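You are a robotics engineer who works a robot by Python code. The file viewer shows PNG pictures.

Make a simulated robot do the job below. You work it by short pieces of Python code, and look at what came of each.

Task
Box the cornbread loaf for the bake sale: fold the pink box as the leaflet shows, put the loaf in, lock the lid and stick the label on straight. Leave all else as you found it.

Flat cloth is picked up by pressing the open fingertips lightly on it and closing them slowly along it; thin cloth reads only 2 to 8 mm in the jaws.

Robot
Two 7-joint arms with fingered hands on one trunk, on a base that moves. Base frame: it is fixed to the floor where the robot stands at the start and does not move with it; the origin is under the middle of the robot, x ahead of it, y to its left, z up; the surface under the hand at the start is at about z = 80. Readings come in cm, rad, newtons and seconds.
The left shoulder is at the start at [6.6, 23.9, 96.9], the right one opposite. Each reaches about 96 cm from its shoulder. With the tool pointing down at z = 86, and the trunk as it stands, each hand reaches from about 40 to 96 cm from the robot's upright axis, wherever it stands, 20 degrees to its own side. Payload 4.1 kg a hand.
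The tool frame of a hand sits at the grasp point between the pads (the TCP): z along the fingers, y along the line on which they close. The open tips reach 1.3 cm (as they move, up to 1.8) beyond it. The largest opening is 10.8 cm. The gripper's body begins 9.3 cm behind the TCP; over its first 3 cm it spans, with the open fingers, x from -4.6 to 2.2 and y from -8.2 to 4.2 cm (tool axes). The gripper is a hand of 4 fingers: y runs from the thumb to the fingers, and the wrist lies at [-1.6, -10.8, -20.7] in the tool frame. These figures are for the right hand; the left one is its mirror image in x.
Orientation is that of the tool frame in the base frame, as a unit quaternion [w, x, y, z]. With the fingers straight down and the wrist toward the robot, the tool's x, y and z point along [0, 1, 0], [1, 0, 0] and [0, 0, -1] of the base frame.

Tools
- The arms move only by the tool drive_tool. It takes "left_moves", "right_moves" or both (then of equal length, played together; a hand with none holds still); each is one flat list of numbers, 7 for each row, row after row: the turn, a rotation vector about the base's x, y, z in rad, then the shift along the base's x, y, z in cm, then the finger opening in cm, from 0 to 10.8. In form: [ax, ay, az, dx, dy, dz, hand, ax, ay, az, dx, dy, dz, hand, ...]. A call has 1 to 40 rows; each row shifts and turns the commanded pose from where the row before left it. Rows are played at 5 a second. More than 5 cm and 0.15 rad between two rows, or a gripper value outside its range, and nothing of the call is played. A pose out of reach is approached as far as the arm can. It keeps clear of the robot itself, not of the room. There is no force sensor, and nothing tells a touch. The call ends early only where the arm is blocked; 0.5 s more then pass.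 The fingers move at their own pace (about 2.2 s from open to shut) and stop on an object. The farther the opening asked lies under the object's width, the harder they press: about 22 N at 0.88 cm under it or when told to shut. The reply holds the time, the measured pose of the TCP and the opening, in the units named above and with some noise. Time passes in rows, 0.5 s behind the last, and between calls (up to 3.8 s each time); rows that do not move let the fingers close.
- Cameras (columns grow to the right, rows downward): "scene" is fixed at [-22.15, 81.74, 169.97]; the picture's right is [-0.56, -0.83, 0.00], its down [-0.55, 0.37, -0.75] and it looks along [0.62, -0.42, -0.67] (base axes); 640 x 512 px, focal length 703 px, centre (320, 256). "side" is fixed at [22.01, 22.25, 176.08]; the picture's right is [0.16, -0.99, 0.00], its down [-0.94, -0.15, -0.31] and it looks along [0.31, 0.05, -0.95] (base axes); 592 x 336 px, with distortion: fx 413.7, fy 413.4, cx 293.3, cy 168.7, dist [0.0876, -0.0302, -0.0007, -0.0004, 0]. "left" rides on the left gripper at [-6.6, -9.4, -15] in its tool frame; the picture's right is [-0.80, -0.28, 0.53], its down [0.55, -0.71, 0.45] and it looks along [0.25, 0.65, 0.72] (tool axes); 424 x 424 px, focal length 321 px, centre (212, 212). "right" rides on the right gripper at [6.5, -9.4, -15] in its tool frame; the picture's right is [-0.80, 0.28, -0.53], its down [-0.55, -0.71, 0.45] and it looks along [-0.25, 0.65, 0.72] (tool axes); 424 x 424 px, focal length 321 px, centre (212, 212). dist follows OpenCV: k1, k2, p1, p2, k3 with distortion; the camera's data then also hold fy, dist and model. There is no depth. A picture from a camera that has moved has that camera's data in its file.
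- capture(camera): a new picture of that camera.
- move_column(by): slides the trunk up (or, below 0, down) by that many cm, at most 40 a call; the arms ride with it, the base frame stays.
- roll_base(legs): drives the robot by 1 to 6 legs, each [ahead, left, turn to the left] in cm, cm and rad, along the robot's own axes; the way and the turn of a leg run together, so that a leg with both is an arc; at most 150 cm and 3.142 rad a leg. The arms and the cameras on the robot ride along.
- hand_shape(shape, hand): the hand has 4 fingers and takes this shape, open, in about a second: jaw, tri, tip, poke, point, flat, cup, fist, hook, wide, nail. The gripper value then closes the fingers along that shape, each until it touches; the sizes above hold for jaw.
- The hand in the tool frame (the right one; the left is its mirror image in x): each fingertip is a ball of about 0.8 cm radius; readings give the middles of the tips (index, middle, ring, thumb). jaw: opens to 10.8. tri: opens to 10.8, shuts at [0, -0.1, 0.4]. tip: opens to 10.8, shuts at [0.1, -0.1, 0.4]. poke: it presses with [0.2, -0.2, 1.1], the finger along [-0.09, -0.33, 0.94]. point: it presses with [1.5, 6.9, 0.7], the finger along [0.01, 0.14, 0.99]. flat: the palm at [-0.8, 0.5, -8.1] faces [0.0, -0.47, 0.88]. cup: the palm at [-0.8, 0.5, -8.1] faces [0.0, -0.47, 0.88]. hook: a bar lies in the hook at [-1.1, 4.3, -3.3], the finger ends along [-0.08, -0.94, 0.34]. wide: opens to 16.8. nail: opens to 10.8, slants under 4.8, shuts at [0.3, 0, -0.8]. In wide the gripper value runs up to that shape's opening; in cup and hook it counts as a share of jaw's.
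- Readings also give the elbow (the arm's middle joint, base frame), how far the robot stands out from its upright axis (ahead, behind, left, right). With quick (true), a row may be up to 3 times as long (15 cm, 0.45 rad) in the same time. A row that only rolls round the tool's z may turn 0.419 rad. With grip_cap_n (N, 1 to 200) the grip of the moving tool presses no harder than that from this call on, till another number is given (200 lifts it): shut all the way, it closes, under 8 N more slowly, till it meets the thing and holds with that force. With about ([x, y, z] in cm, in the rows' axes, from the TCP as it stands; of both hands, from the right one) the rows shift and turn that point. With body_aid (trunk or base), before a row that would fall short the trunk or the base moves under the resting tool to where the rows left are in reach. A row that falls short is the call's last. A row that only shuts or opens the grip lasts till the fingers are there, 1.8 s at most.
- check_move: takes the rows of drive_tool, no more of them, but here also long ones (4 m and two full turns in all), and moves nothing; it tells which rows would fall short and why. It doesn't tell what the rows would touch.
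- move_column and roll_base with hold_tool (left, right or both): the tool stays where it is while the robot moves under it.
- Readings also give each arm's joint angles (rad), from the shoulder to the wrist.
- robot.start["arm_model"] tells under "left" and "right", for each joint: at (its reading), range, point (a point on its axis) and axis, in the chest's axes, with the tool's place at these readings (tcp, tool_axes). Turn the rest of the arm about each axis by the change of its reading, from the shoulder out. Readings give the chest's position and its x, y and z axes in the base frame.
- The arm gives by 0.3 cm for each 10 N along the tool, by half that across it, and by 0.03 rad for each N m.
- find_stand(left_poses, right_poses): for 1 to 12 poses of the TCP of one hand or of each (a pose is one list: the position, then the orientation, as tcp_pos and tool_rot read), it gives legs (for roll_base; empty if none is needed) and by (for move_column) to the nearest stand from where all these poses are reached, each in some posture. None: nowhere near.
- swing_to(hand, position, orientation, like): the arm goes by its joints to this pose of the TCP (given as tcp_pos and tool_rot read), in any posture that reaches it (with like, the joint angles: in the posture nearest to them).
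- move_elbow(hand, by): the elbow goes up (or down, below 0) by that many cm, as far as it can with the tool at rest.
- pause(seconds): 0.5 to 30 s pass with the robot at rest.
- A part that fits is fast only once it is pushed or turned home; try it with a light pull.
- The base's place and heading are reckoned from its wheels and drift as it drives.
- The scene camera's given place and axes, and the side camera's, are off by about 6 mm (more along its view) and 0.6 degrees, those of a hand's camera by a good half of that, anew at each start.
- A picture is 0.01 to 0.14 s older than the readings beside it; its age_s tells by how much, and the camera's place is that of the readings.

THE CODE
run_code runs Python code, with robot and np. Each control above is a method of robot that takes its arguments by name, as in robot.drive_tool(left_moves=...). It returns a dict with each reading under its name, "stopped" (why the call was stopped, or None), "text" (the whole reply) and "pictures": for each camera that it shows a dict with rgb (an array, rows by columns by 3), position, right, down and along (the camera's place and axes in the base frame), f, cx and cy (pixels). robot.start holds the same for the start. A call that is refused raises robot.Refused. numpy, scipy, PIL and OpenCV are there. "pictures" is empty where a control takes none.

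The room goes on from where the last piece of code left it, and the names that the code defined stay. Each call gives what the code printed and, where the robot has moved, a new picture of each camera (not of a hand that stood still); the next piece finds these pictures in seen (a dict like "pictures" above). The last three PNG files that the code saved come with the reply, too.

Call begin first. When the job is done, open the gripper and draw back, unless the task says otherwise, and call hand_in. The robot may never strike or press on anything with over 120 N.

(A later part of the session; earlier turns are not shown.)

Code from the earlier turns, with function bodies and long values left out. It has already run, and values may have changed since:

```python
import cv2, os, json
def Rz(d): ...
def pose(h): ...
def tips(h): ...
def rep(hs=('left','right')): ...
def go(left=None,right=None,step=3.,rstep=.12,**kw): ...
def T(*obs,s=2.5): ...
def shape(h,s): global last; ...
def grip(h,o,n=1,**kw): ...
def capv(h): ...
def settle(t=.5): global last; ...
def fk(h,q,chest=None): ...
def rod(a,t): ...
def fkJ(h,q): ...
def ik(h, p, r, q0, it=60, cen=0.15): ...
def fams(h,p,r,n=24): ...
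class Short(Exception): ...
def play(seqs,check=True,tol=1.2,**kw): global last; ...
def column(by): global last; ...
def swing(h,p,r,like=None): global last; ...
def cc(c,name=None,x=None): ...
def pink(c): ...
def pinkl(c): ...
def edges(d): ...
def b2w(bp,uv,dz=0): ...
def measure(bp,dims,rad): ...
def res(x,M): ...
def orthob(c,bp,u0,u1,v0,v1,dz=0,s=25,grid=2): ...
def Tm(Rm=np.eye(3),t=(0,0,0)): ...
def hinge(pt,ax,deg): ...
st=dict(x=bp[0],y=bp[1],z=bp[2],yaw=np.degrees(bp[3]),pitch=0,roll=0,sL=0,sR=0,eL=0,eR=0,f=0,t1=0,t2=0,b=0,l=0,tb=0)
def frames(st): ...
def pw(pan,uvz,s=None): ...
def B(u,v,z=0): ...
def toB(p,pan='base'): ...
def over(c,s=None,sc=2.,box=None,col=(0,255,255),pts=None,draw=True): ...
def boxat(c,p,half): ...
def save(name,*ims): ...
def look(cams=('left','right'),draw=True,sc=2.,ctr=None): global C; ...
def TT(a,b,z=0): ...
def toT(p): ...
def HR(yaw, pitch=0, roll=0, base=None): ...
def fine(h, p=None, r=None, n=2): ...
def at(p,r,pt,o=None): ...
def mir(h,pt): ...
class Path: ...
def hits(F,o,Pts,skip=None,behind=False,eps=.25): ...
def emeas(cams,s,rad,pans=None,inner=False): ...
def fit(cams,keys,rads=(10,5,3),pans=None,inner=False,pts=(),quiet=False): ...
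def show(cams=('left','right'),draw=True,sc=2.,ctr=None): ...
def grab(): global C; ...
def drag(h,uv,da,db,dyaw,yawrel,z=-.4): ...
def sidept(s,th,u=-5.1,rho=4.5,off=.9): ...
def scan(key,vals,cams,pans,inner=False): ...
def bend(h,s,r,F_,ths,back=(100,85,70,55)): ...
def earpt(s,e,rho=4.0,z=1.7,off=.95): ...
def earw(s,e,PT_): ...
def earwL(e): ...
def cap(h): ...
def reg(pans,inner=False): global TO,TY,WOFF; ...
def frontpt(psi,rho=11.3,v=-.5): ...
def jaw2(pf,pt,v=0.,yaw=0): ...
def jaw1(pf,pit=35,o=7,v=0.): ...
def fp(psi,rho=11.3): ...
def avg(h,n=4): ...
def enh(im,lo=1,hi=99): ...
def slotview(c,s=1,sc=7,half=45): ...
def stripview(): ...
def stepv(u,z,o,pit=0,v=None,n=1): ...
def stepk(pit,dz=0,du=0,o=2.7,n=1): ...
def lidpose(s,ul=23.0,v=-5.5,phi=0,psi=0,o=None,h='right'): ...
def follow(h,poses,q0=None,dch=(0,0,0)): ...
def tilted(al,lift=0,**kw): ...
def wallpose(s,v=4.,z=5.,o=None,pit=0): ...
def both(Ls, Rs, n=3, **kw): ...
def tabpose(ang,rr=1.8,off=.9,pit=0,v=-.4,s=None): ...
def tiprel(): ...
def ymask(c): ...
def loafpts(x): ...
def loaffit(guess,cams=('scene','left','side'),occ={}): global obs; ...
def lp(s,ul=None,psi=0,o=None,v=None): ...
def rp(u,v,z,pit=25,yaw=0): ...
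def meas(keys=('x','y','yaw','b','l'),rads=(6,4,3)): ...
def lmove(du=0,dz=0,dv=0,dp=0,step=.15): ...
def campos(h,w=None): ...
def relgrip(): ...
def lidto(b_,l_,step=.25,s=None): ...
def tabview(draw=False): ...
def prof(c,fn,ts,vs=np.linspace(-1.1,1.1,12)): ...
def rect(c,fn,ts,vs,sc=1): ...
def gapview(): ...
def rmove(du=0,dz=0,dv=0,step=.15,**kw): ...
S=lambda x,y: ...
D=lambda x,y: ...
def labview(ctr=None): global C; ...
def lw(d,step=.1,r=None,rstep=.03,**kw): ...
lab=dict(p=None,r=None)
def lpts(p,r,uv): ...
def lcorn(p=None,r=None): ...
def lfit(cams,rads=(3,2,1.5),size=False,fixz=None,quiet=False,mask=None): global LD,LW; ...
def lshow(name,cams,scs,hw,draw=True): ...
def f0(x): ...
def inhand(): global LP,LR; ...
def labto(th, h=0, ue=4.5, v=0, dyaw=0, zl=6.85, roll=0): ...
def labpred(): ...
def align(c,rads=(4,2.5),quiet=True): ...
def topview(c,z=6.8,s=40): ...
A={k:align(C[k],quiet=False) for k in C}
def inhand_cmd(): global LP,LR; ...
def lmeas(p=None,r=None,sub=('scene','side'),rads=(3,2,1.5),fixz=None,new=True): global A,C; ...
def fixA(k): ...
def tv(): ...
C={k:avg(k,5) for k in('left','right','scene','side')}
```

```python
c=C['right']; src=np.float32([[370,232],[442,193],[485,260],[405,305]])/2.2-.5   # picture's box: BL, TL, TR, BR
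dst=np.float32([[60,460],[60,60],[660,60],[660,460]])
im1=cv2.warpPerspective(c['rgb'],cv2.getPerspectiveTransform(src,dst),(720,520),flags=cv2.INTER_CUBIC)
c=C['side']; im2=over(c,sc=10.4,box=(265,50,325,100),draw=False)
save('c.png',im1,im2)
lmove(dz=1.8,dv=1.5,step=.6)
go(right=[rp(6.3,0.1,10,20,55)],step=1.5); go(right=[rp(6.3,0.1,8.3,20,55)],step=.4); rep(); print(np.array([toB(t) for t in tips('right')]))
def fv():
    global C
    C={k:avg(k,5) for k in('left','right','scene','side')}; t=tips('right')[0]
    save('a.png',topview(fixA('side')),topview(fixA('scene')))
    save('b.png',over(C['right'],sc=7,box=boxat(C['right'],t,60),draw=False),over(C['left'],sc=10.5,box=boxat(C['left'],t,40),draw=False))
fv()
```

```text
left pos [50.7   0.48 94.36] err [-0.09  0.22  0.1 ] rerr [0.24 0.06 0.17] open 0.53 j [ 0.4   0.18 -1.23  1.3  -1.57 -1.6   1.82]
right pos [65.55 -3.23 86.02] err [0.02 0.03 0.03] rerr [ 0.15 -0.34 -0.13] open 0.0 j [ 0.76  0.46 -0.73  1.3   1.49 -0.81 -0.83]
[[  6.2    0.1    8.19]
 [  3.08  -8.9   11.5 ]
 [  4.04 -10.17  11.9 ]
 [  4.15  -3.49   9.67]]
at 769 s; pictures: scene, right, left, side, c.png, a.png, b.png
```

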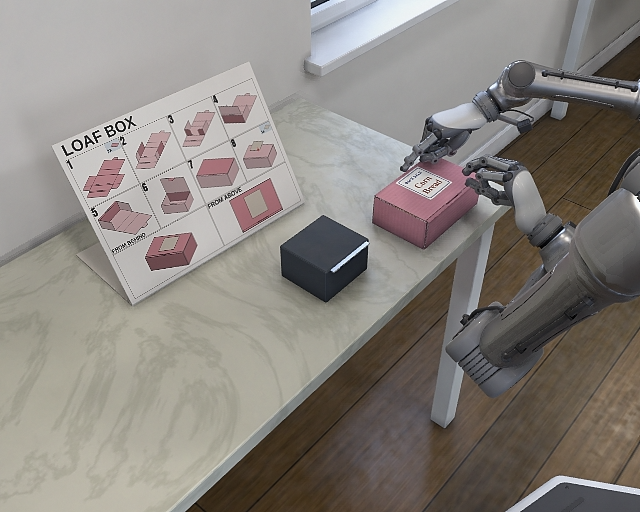

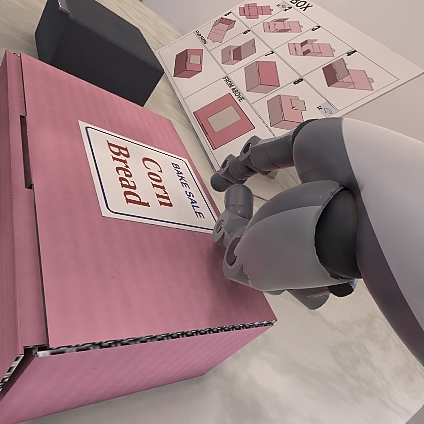

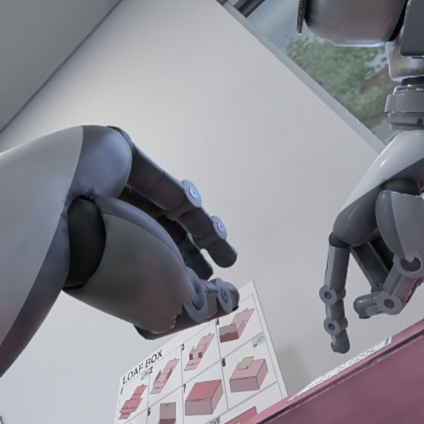

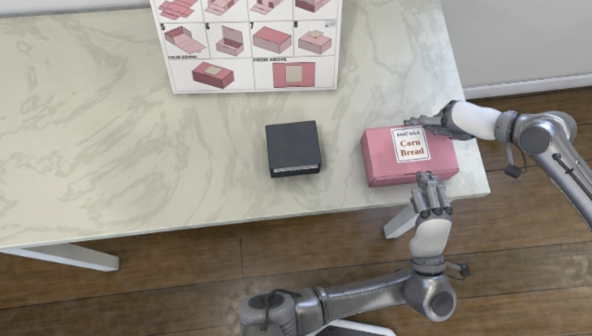

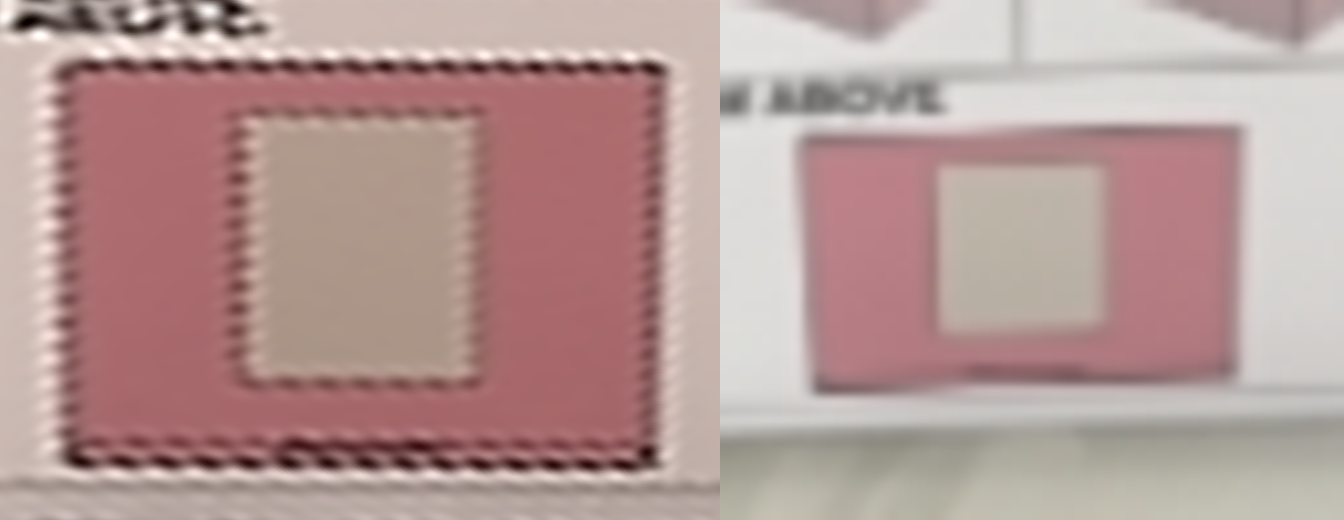

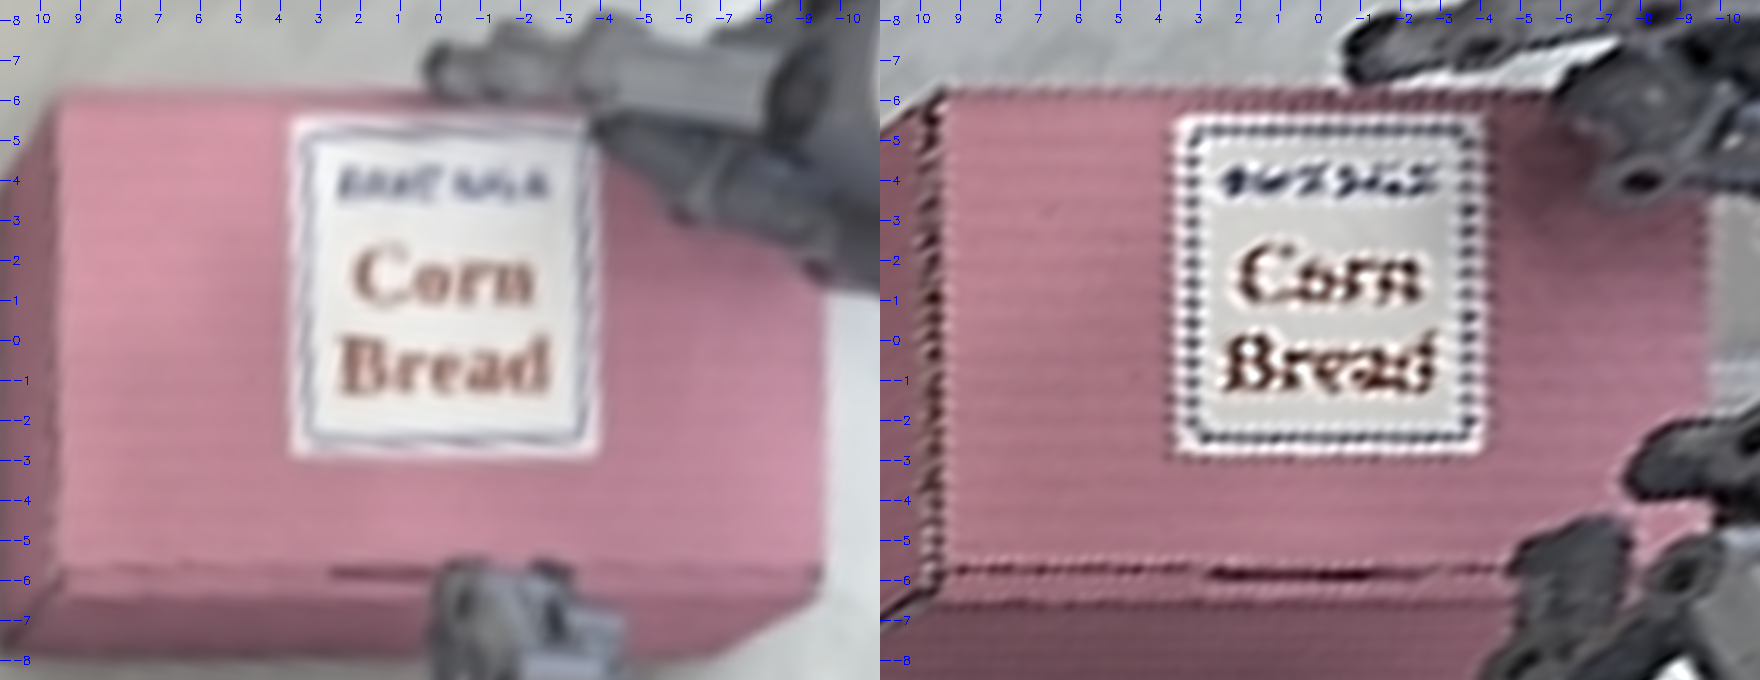

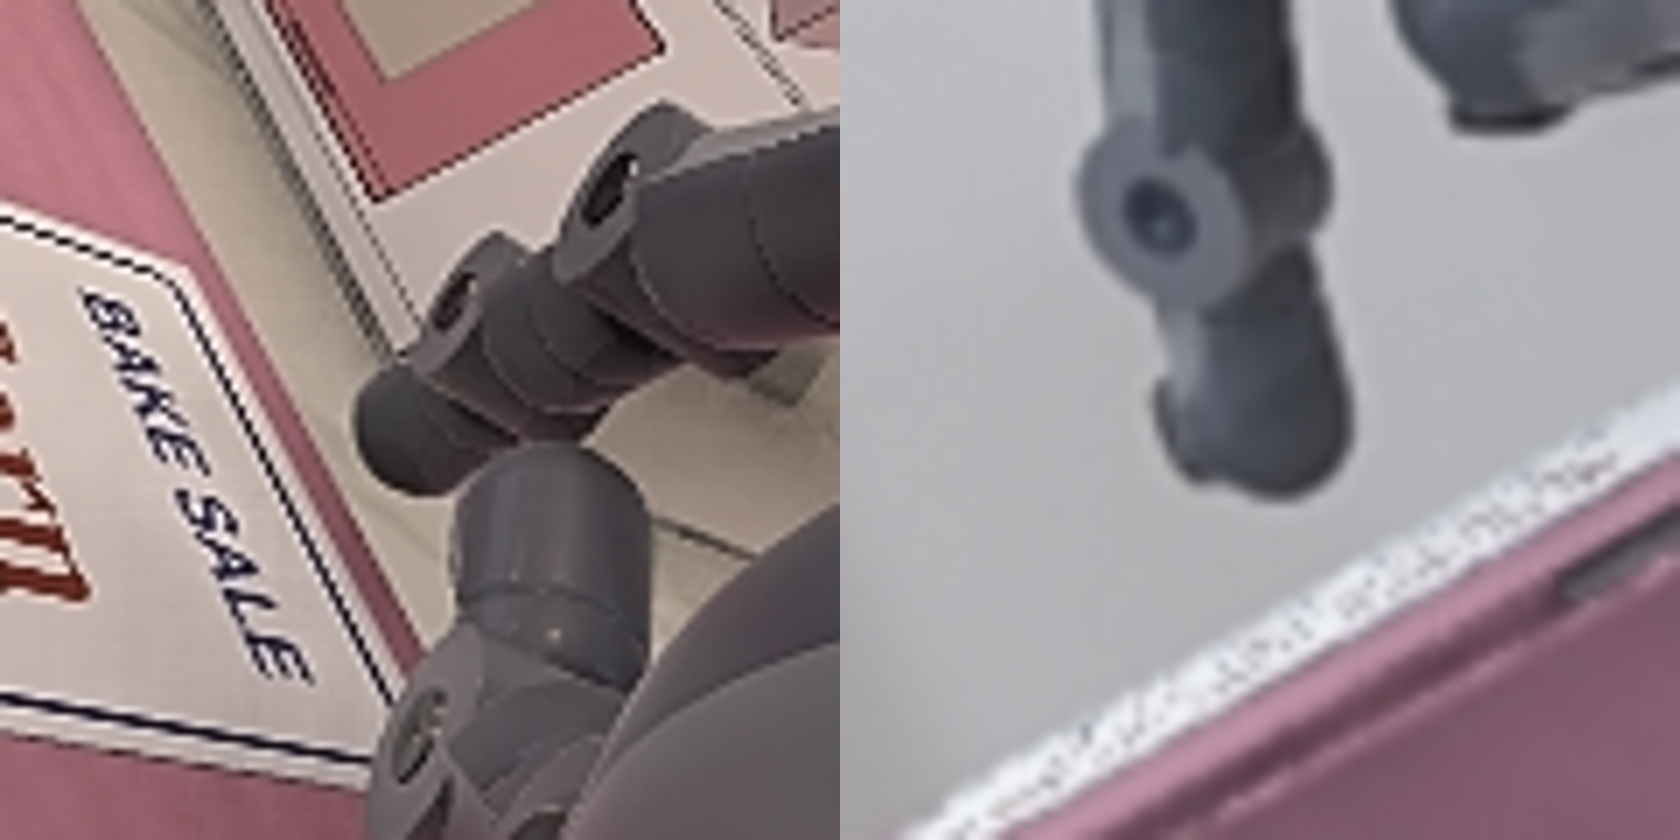

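```python
rmove(dz=-.62,step=.08); rep(['right']); print(toB(tips('right')[0])); fv()
```

```text
right pos [65.68 -3.18 85.37] err [0.15 0.08 0.  ] rerr [ 0.28 -0.25 -0.11] open 0.0 j [ 0.76  0.45 -0.73  1.27  1.5  -0.81 -0.85]
[6.44 0.04 7.6 ]
at 771 s; pictures: scene, right, side, a.png, b.png
```

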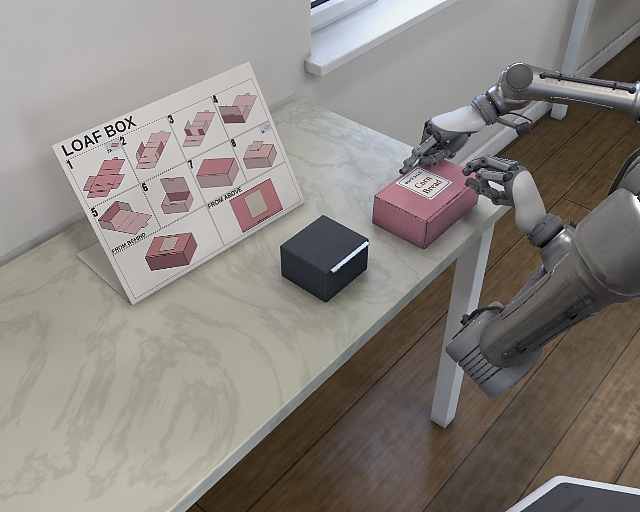

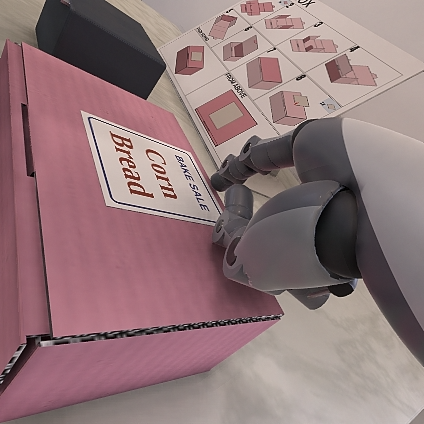

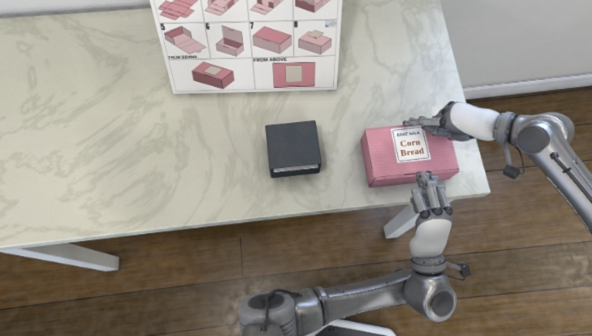

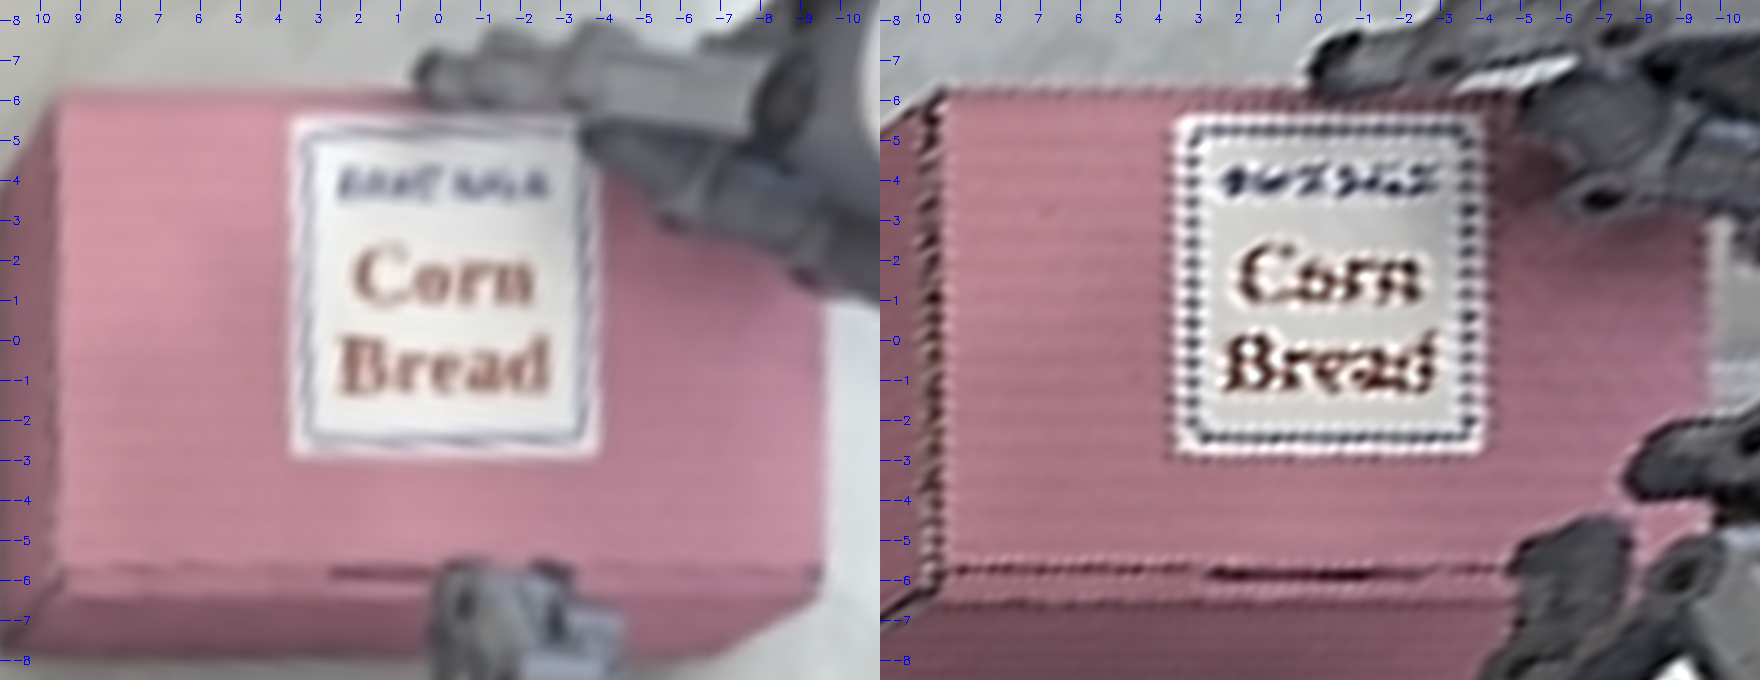

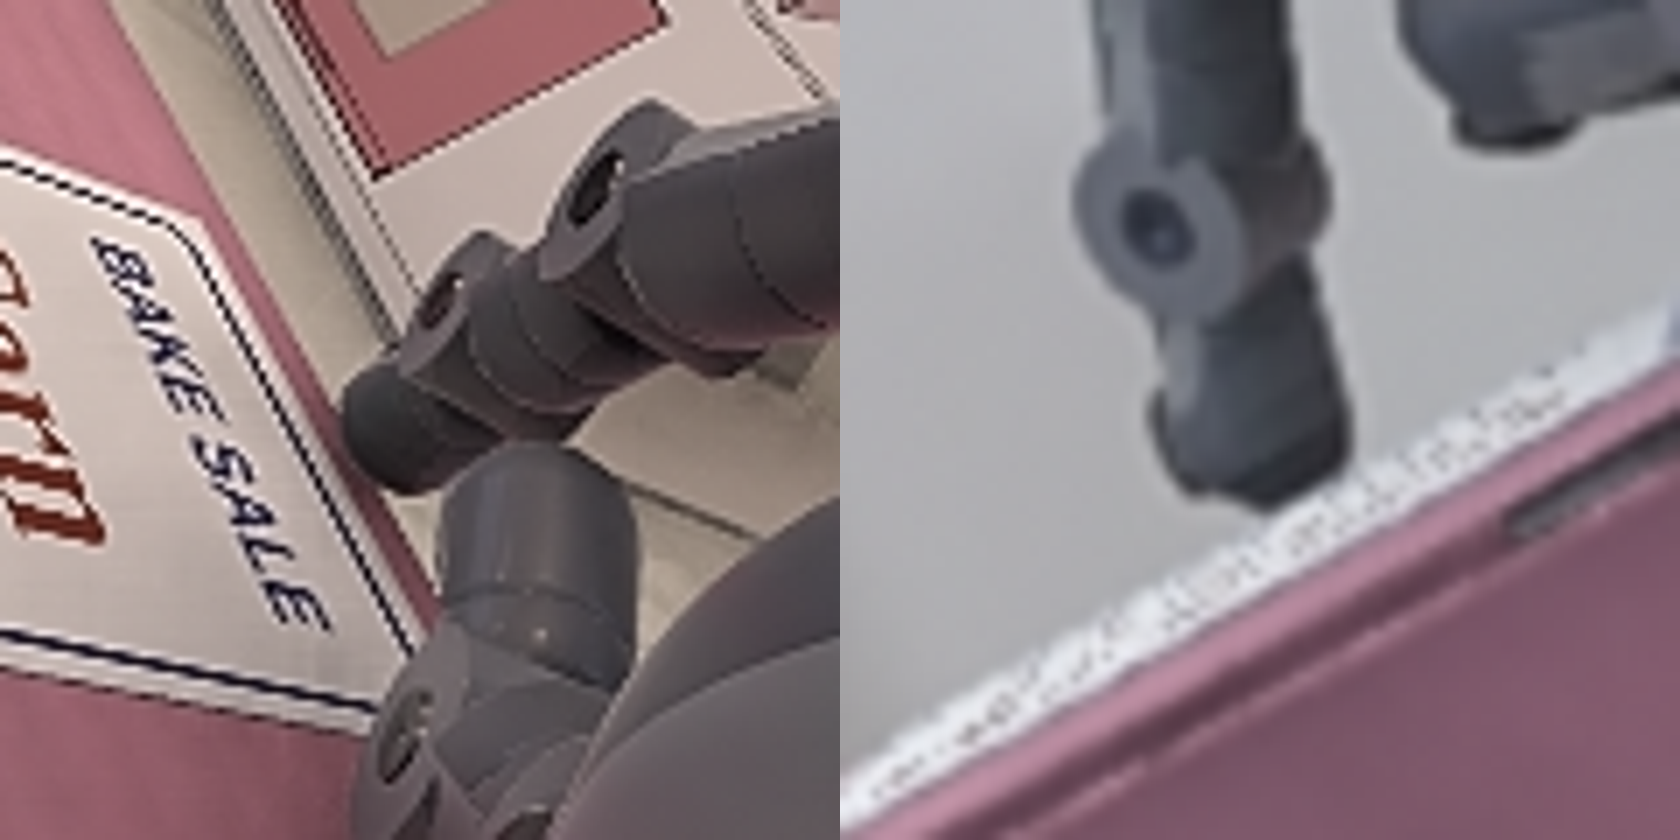

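```python
rmove(du=-.2,dz=-.08,step=.05); rmove(du=-.7,step=.07); rep(['right']); print(toB(tips('right')[0])); fv()
```

```text
right pos [64.67 -3.62 85.38] err [ 0.   -0.1   0.09] rerr [ 0.17 -0.19 -0.33] open 0.0 j [ 0.73  0.47 -0.73  1.32  1.48 -0.8  -0.82]
[5.32 0.   7.59]
at 775 s; pictures: scene, right, side, a.png, b.png
```

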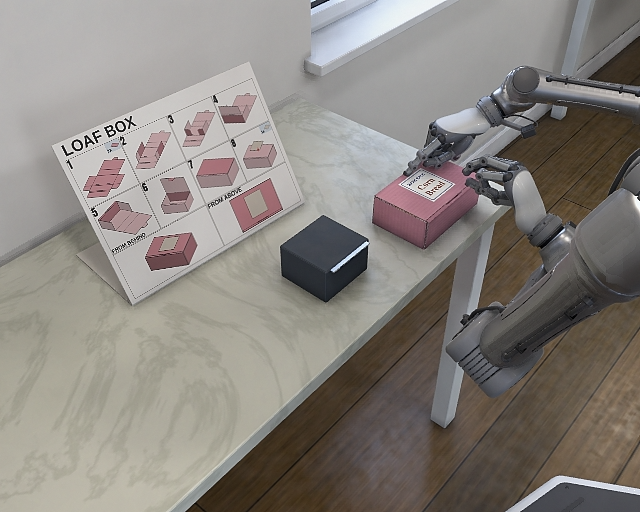

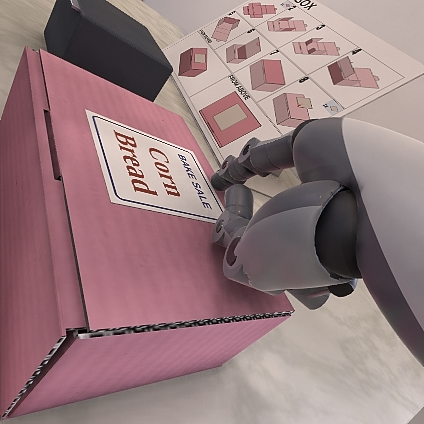

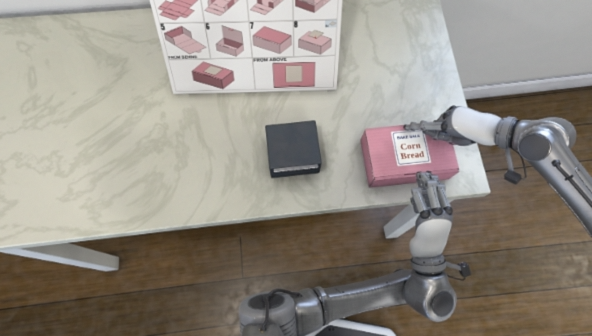

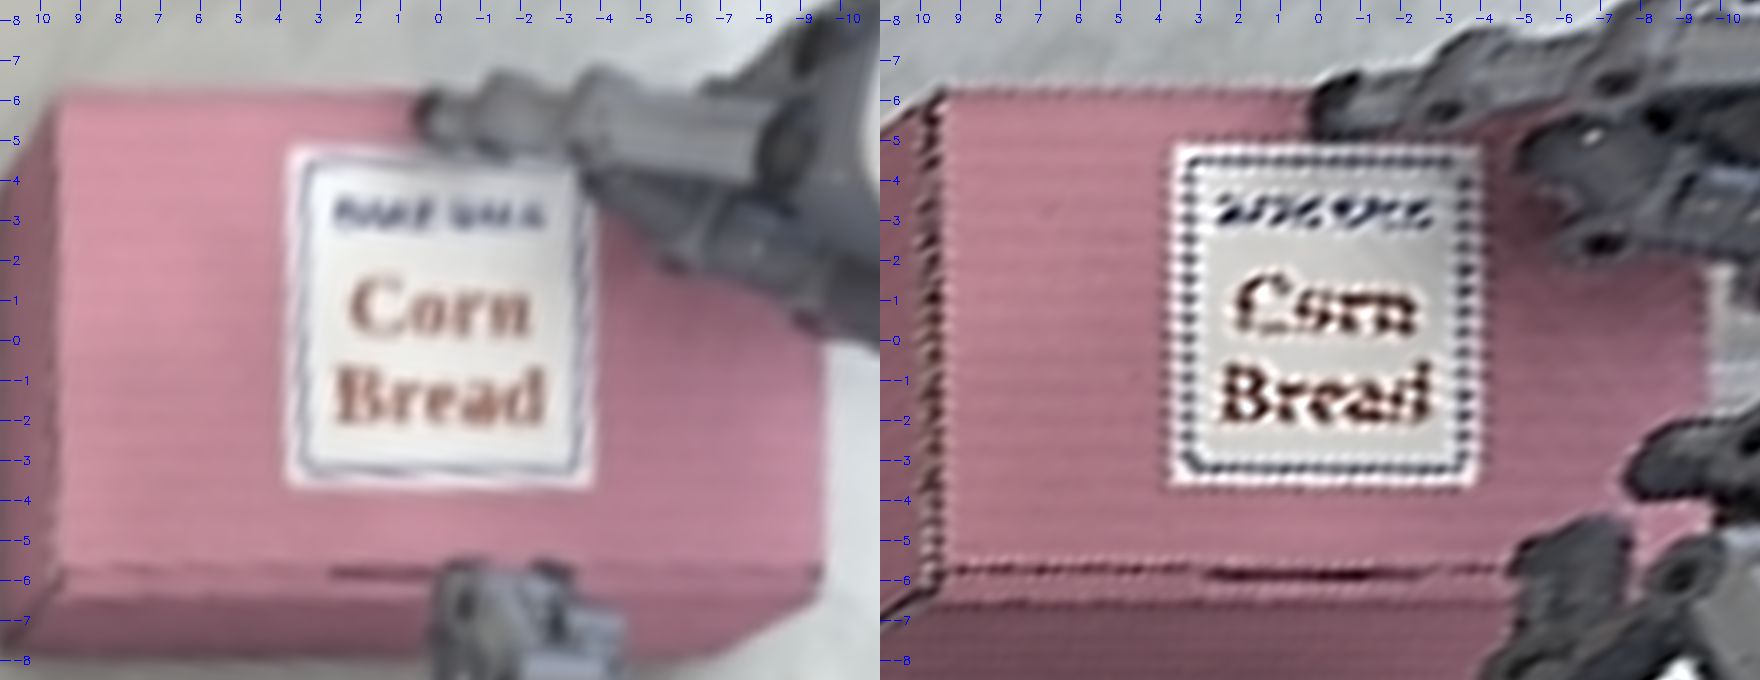

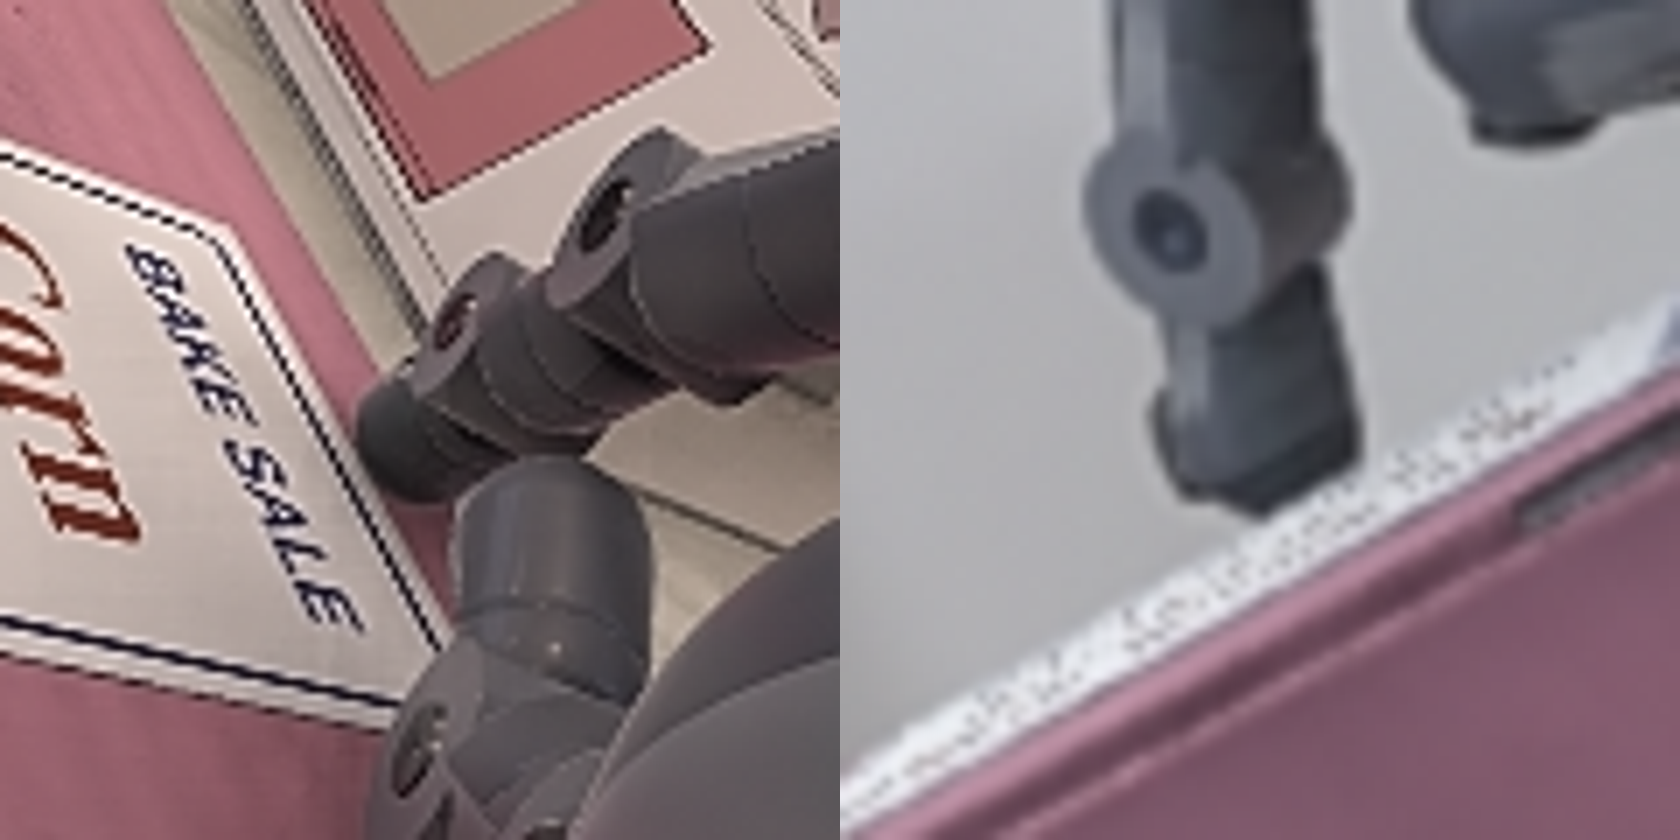

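```python
rmove(du=-.17,step=.04); rmove(du=.3,dz=.1,step=.1); rmove(dz=2,step=.5)
go(right=[rp(5,-7,12,20,55)],step=1.5)
lmeas(B(.4,0,6.95),Rz(st['yaw']),rads=(3,2,1.5)); lab1=dict(lab); print('centre',toB(lab['p']),'yaw rel',lab['r'].as_euler('ZYX',degrees=True)[0]-st['yaw'])
save('a.png',topview(A['side']),topview(A['right']))
```

```text
lab n {0: 70, 1: 86} med 0.06 dil [0.49 0.61] size 8.27 7.50 p [60.6   1.53 87.13] ypr [16.43 -0.24  0.27]
('scene', 'side') [ 4.55  3.76  6.99  4.56 -3.74  6.96 -3.71 -3.75  6.92 -3.72  3.75  6.96]
centre [0.42 0.   6.96] yaw rel 0.061037571395043955
at 780 s; pictures: scene, right, side, a.png
```

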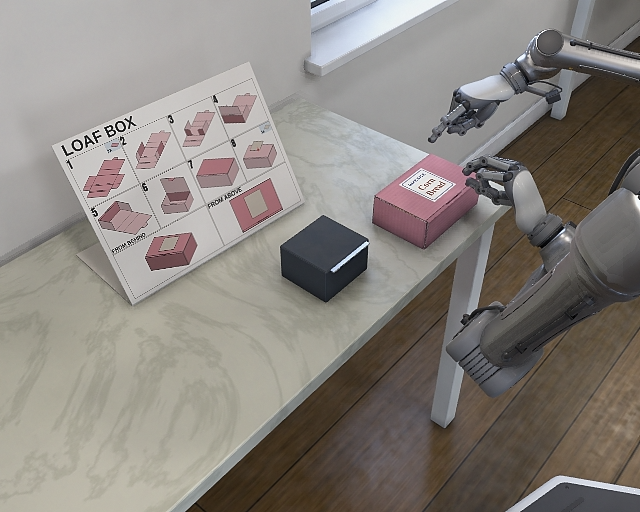

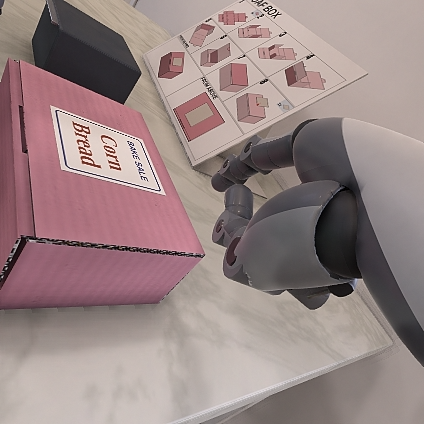

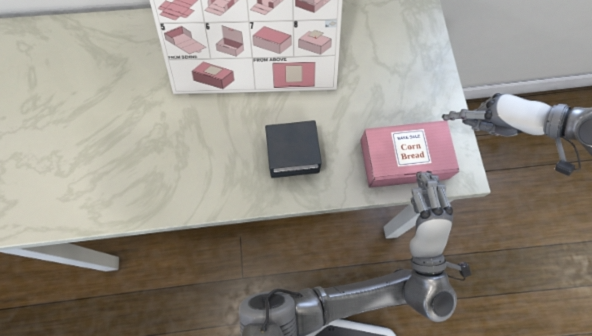

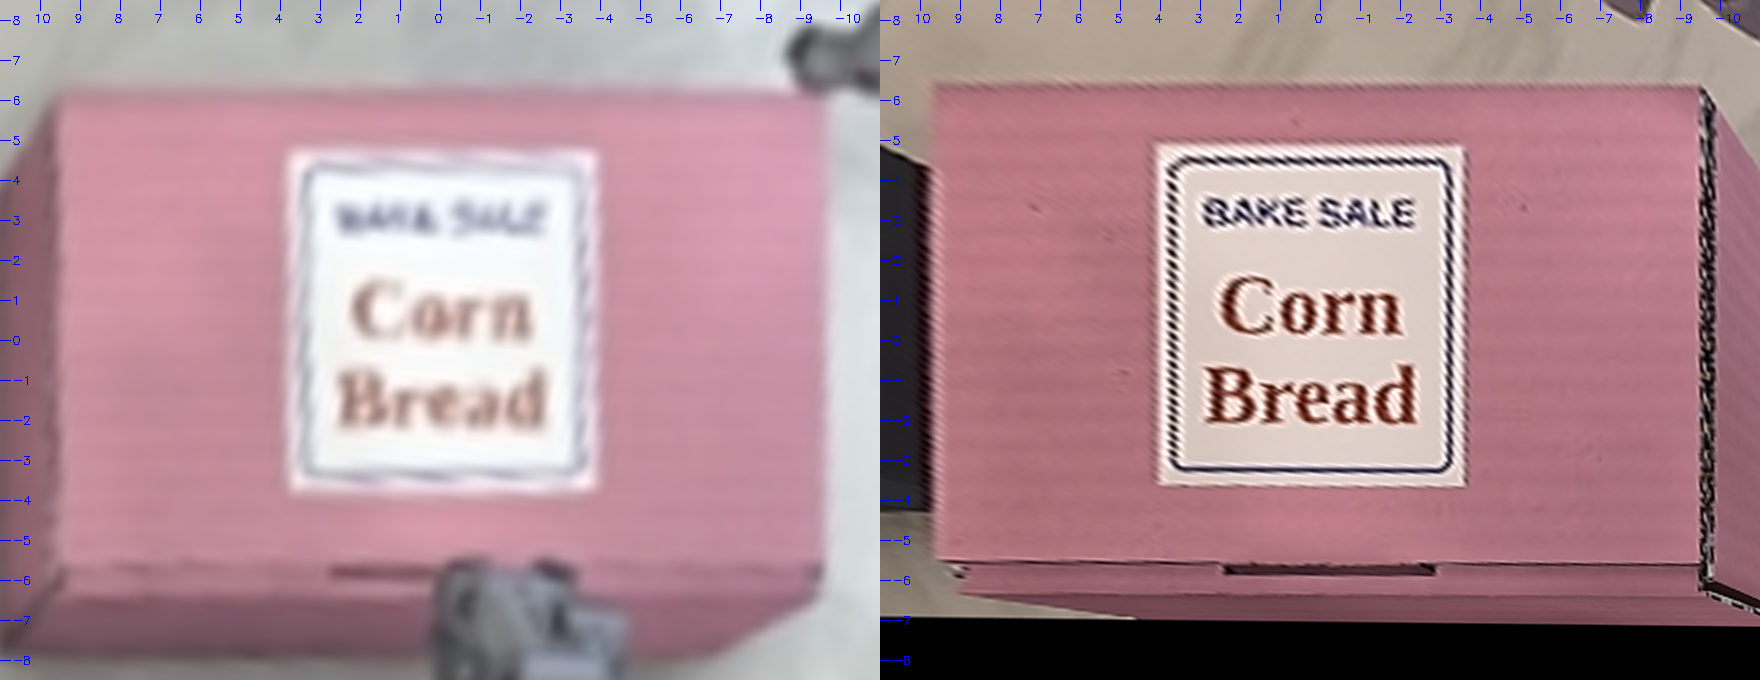

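```python
lmove(du=-3,dz=.3,step=1)
go(right=[rp(1,-3,12,3,35),rp(.4,0,9.5,3,35)],step=1.5); go(right=[rp(.4,0,8.1,3,35)],step=.4); rep(['right']); print(np.array([toB(t) for t in tips('right')]))
rmove(dz=-.85,step=.07); rep(['right']); print(toB(tips('right')[0]))
last=robot.pause(seconds=1.5); rep(['right']); fv()
```

```text
right pos [57.47 -4.75 87.78] err [ 0.05 -0.01  0.01] rerr [-0.09 -0.37 -0.06] open 10.39 j [ 0.65  0.55 -0.87  1.77  0.73 -1.02  0.17]
[[ 0.37 -0.02  7.99]
 [-4.6  -6.62 13.85]
 [-4.02 -8.07 14.37]
 [-2.37 -2.34 10.62]]
right pos [57.63 -4.68 87.11] err [0.21 0.06 0.19] rerr [ 0.52 -0.71 -0.05] open 0.0 j [ 0.64  0.54 -0.88  1.76  0.72 -0.99  0.16]
[0.54 0.   7.4 ]
right pos [57.62 -4.68 87.08] err [0.2  0.06 0.16] rerr [ 0.52 -0.71 -0.05] open 10.38 j [ 0.64  0.54 -0.88  1.76  0.72 -0.99  0.16]
at 789 s; pictures: scene, right, left, side, a.png, b.png
```

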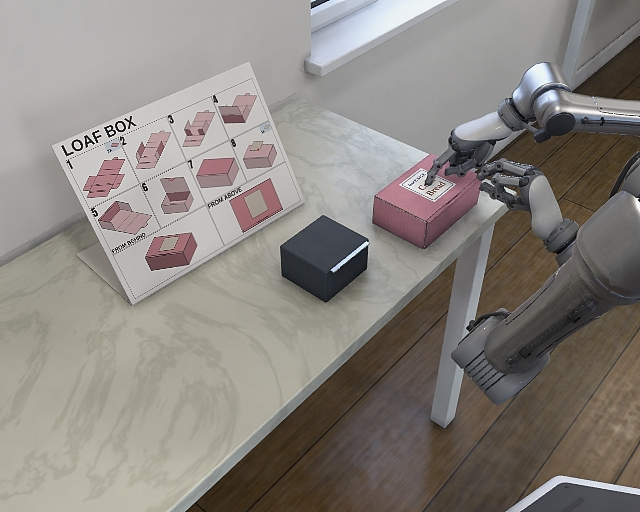

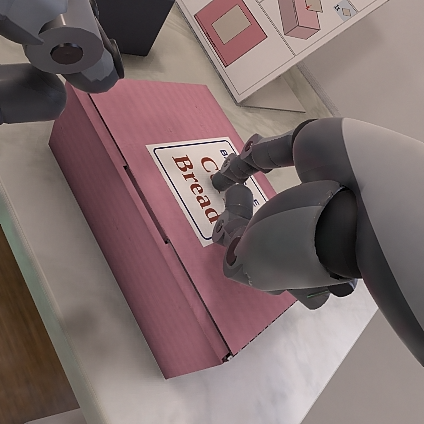

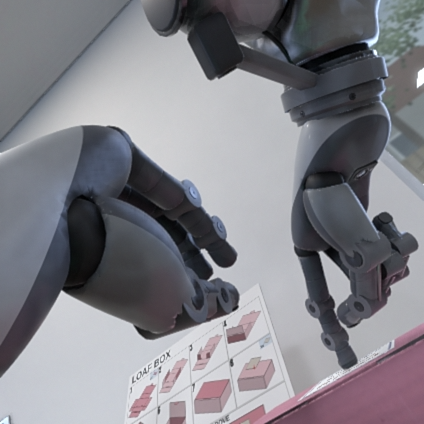

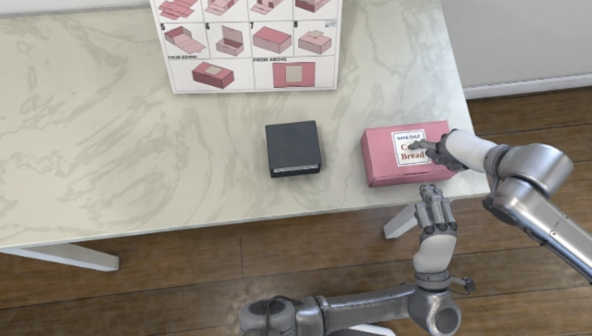

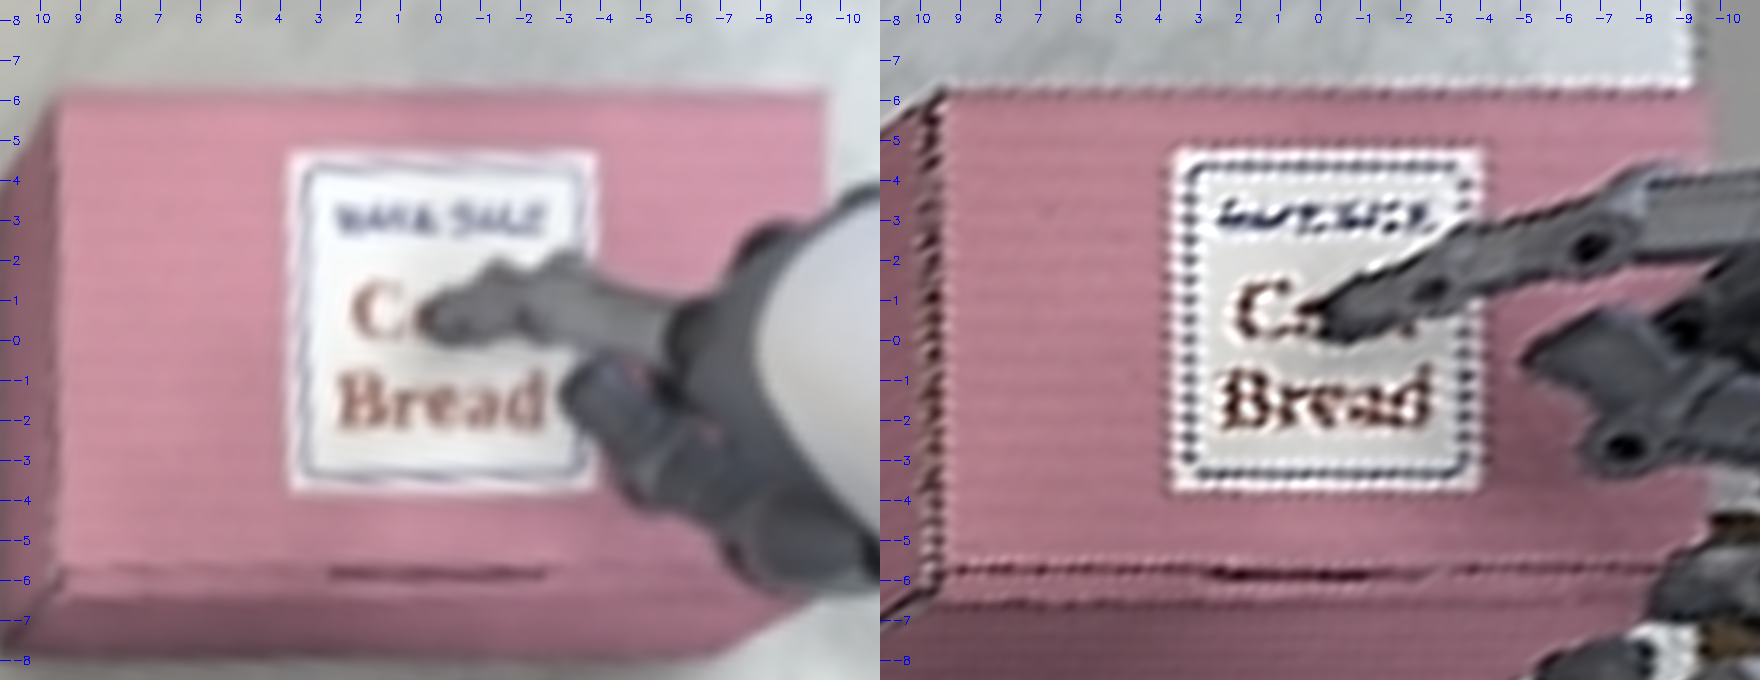

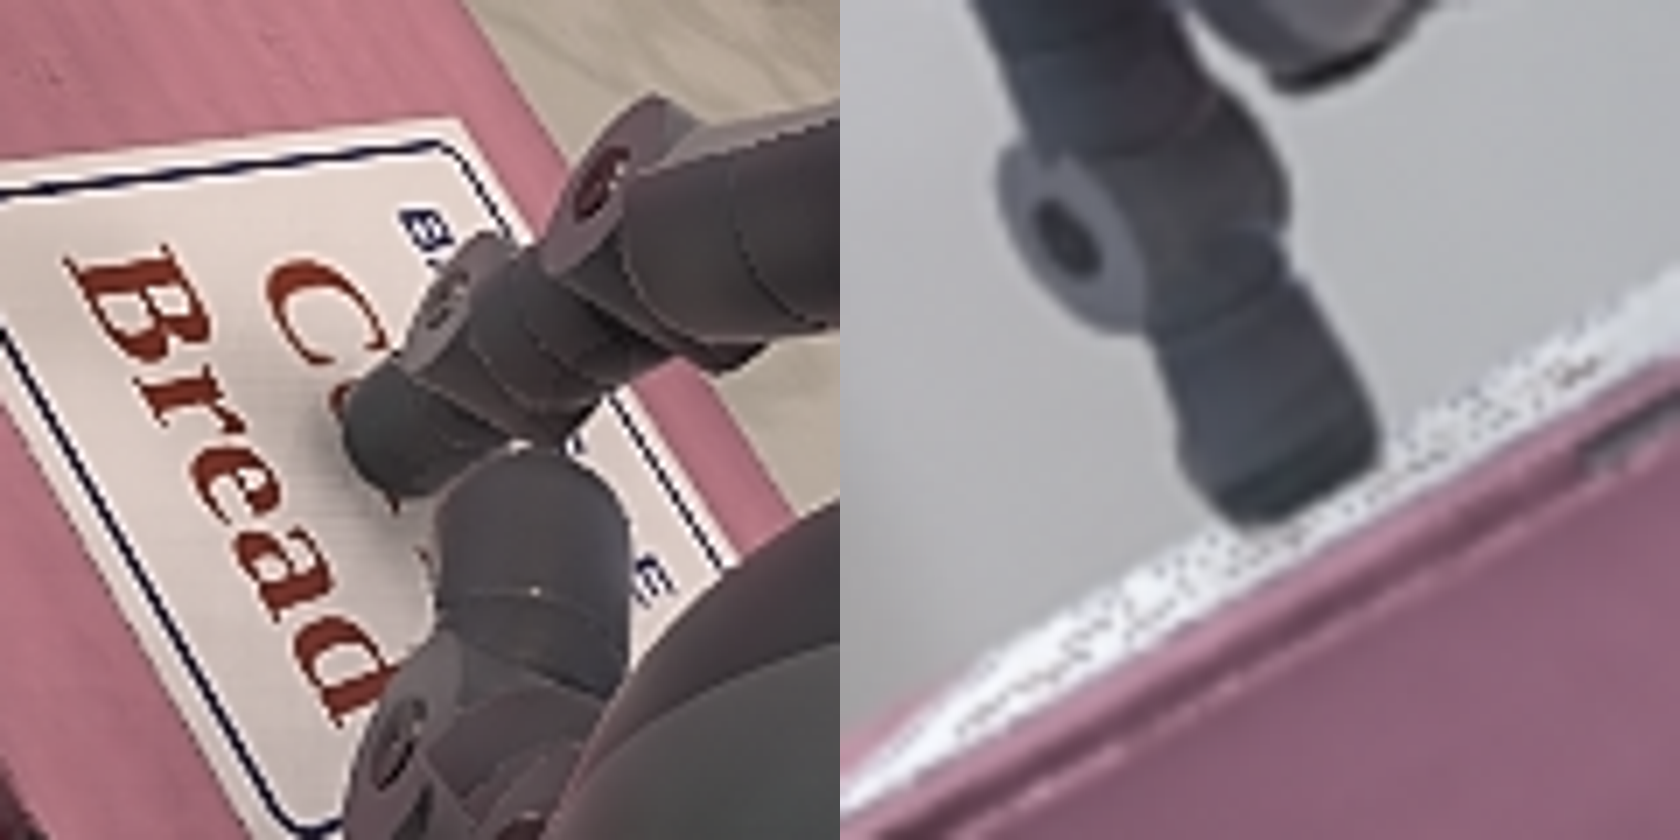

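```python
lmove(dv=7,du=-1,step=1.5)
rmove(dz=-.2,step=.06); last=robot.pause(seconds=1.); rep(['right'])
rmove(dz=1.4,step=.25)
for (u,v) in ((3.2,2.5),(3.2,-2.5),(-2.4,-2.5),(-2.4,2.5)):
    go(right=[rp(u,v,8.6,3,35)],step=1.2); go(right=[rp(u,v,7.8,3,35)],step=.3); go(right=[rp(u,v,7.1,3,35)]*1,step=.1)
    last=robot.pause(seconds=.8); rep(['right']); go(right=[rp(u,v,8.6,3,35)],step=.35)
go(right=[rp(5,-7,12,20,55)],step=1.5)
lmeas(B(.4,0,6.95),Rz(st['yaw']),rads=(3,2,1.5)); print('centre',toB(lab['p']),'yaw rel',lab['r'].as_euler('ZYX',degrees=True)[0]-st['yaw'])
save('a.png',topview(A['side']),topview(A['right']))
```

```text
right pos [57.6  -4.73 87.09] err [0.18 0.01 0.37] rerr [ 0.7  -0.89 -0.16] open 10.38 j [ 0.63  0.54 -0.87  1.76  0.72 -0.99  0.16]
right pos [59.54 -1.52 86.95] err [0.14 0.03 0.18] rerr [ 0.95 -0.86 -0.2 ] open 10.38 j [ 0.69  0.46 -0.89  1.66  0.72 -0.98  0.16]
right pos [60.99 -6.3  86.86] err [0.18 0.05 0.09] rerr [ 0.91 -0.97 -0.05] open 10.37 j [ 0.68  0.55 -0.86  1.65  0.81 -0.94  0.07]
right pos [55.54 -8.07 87.01] err [ 0.1  -0.14  0.24] rerr [ 0.8  -0.93 -0.05] open 0.0 j [ 0.57  0.61 -0.85  1.85  0.73 -0.99  0.15]
right pos [54.14 -3.2  86.94] err [ 0.11 -0.07  0.17] rerr [ 0.91 -0.97 -0.05] open 10.37 j [ 0.58  0.53 -0.89  1.85  0.63 -1.03  0.23]
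lab n {0: 73, 1: 82} med 0.05 dil [0.49 0.62] size 8.27 7.50 p [60.6   1.52 87.11] ypr [16.4  -0.34  0.4 ]
('scene', 'side') [ 4.55  3.75  6.99  4.55 -3.75  6.93 -3.72 -3.75  6.89 -3.72  3.75  6.94]
centre [ 0.42 -0.    6.94] yaw rel 0.02988480476352251
at 823 s; pictures: scene, right, left, side, a.png
```

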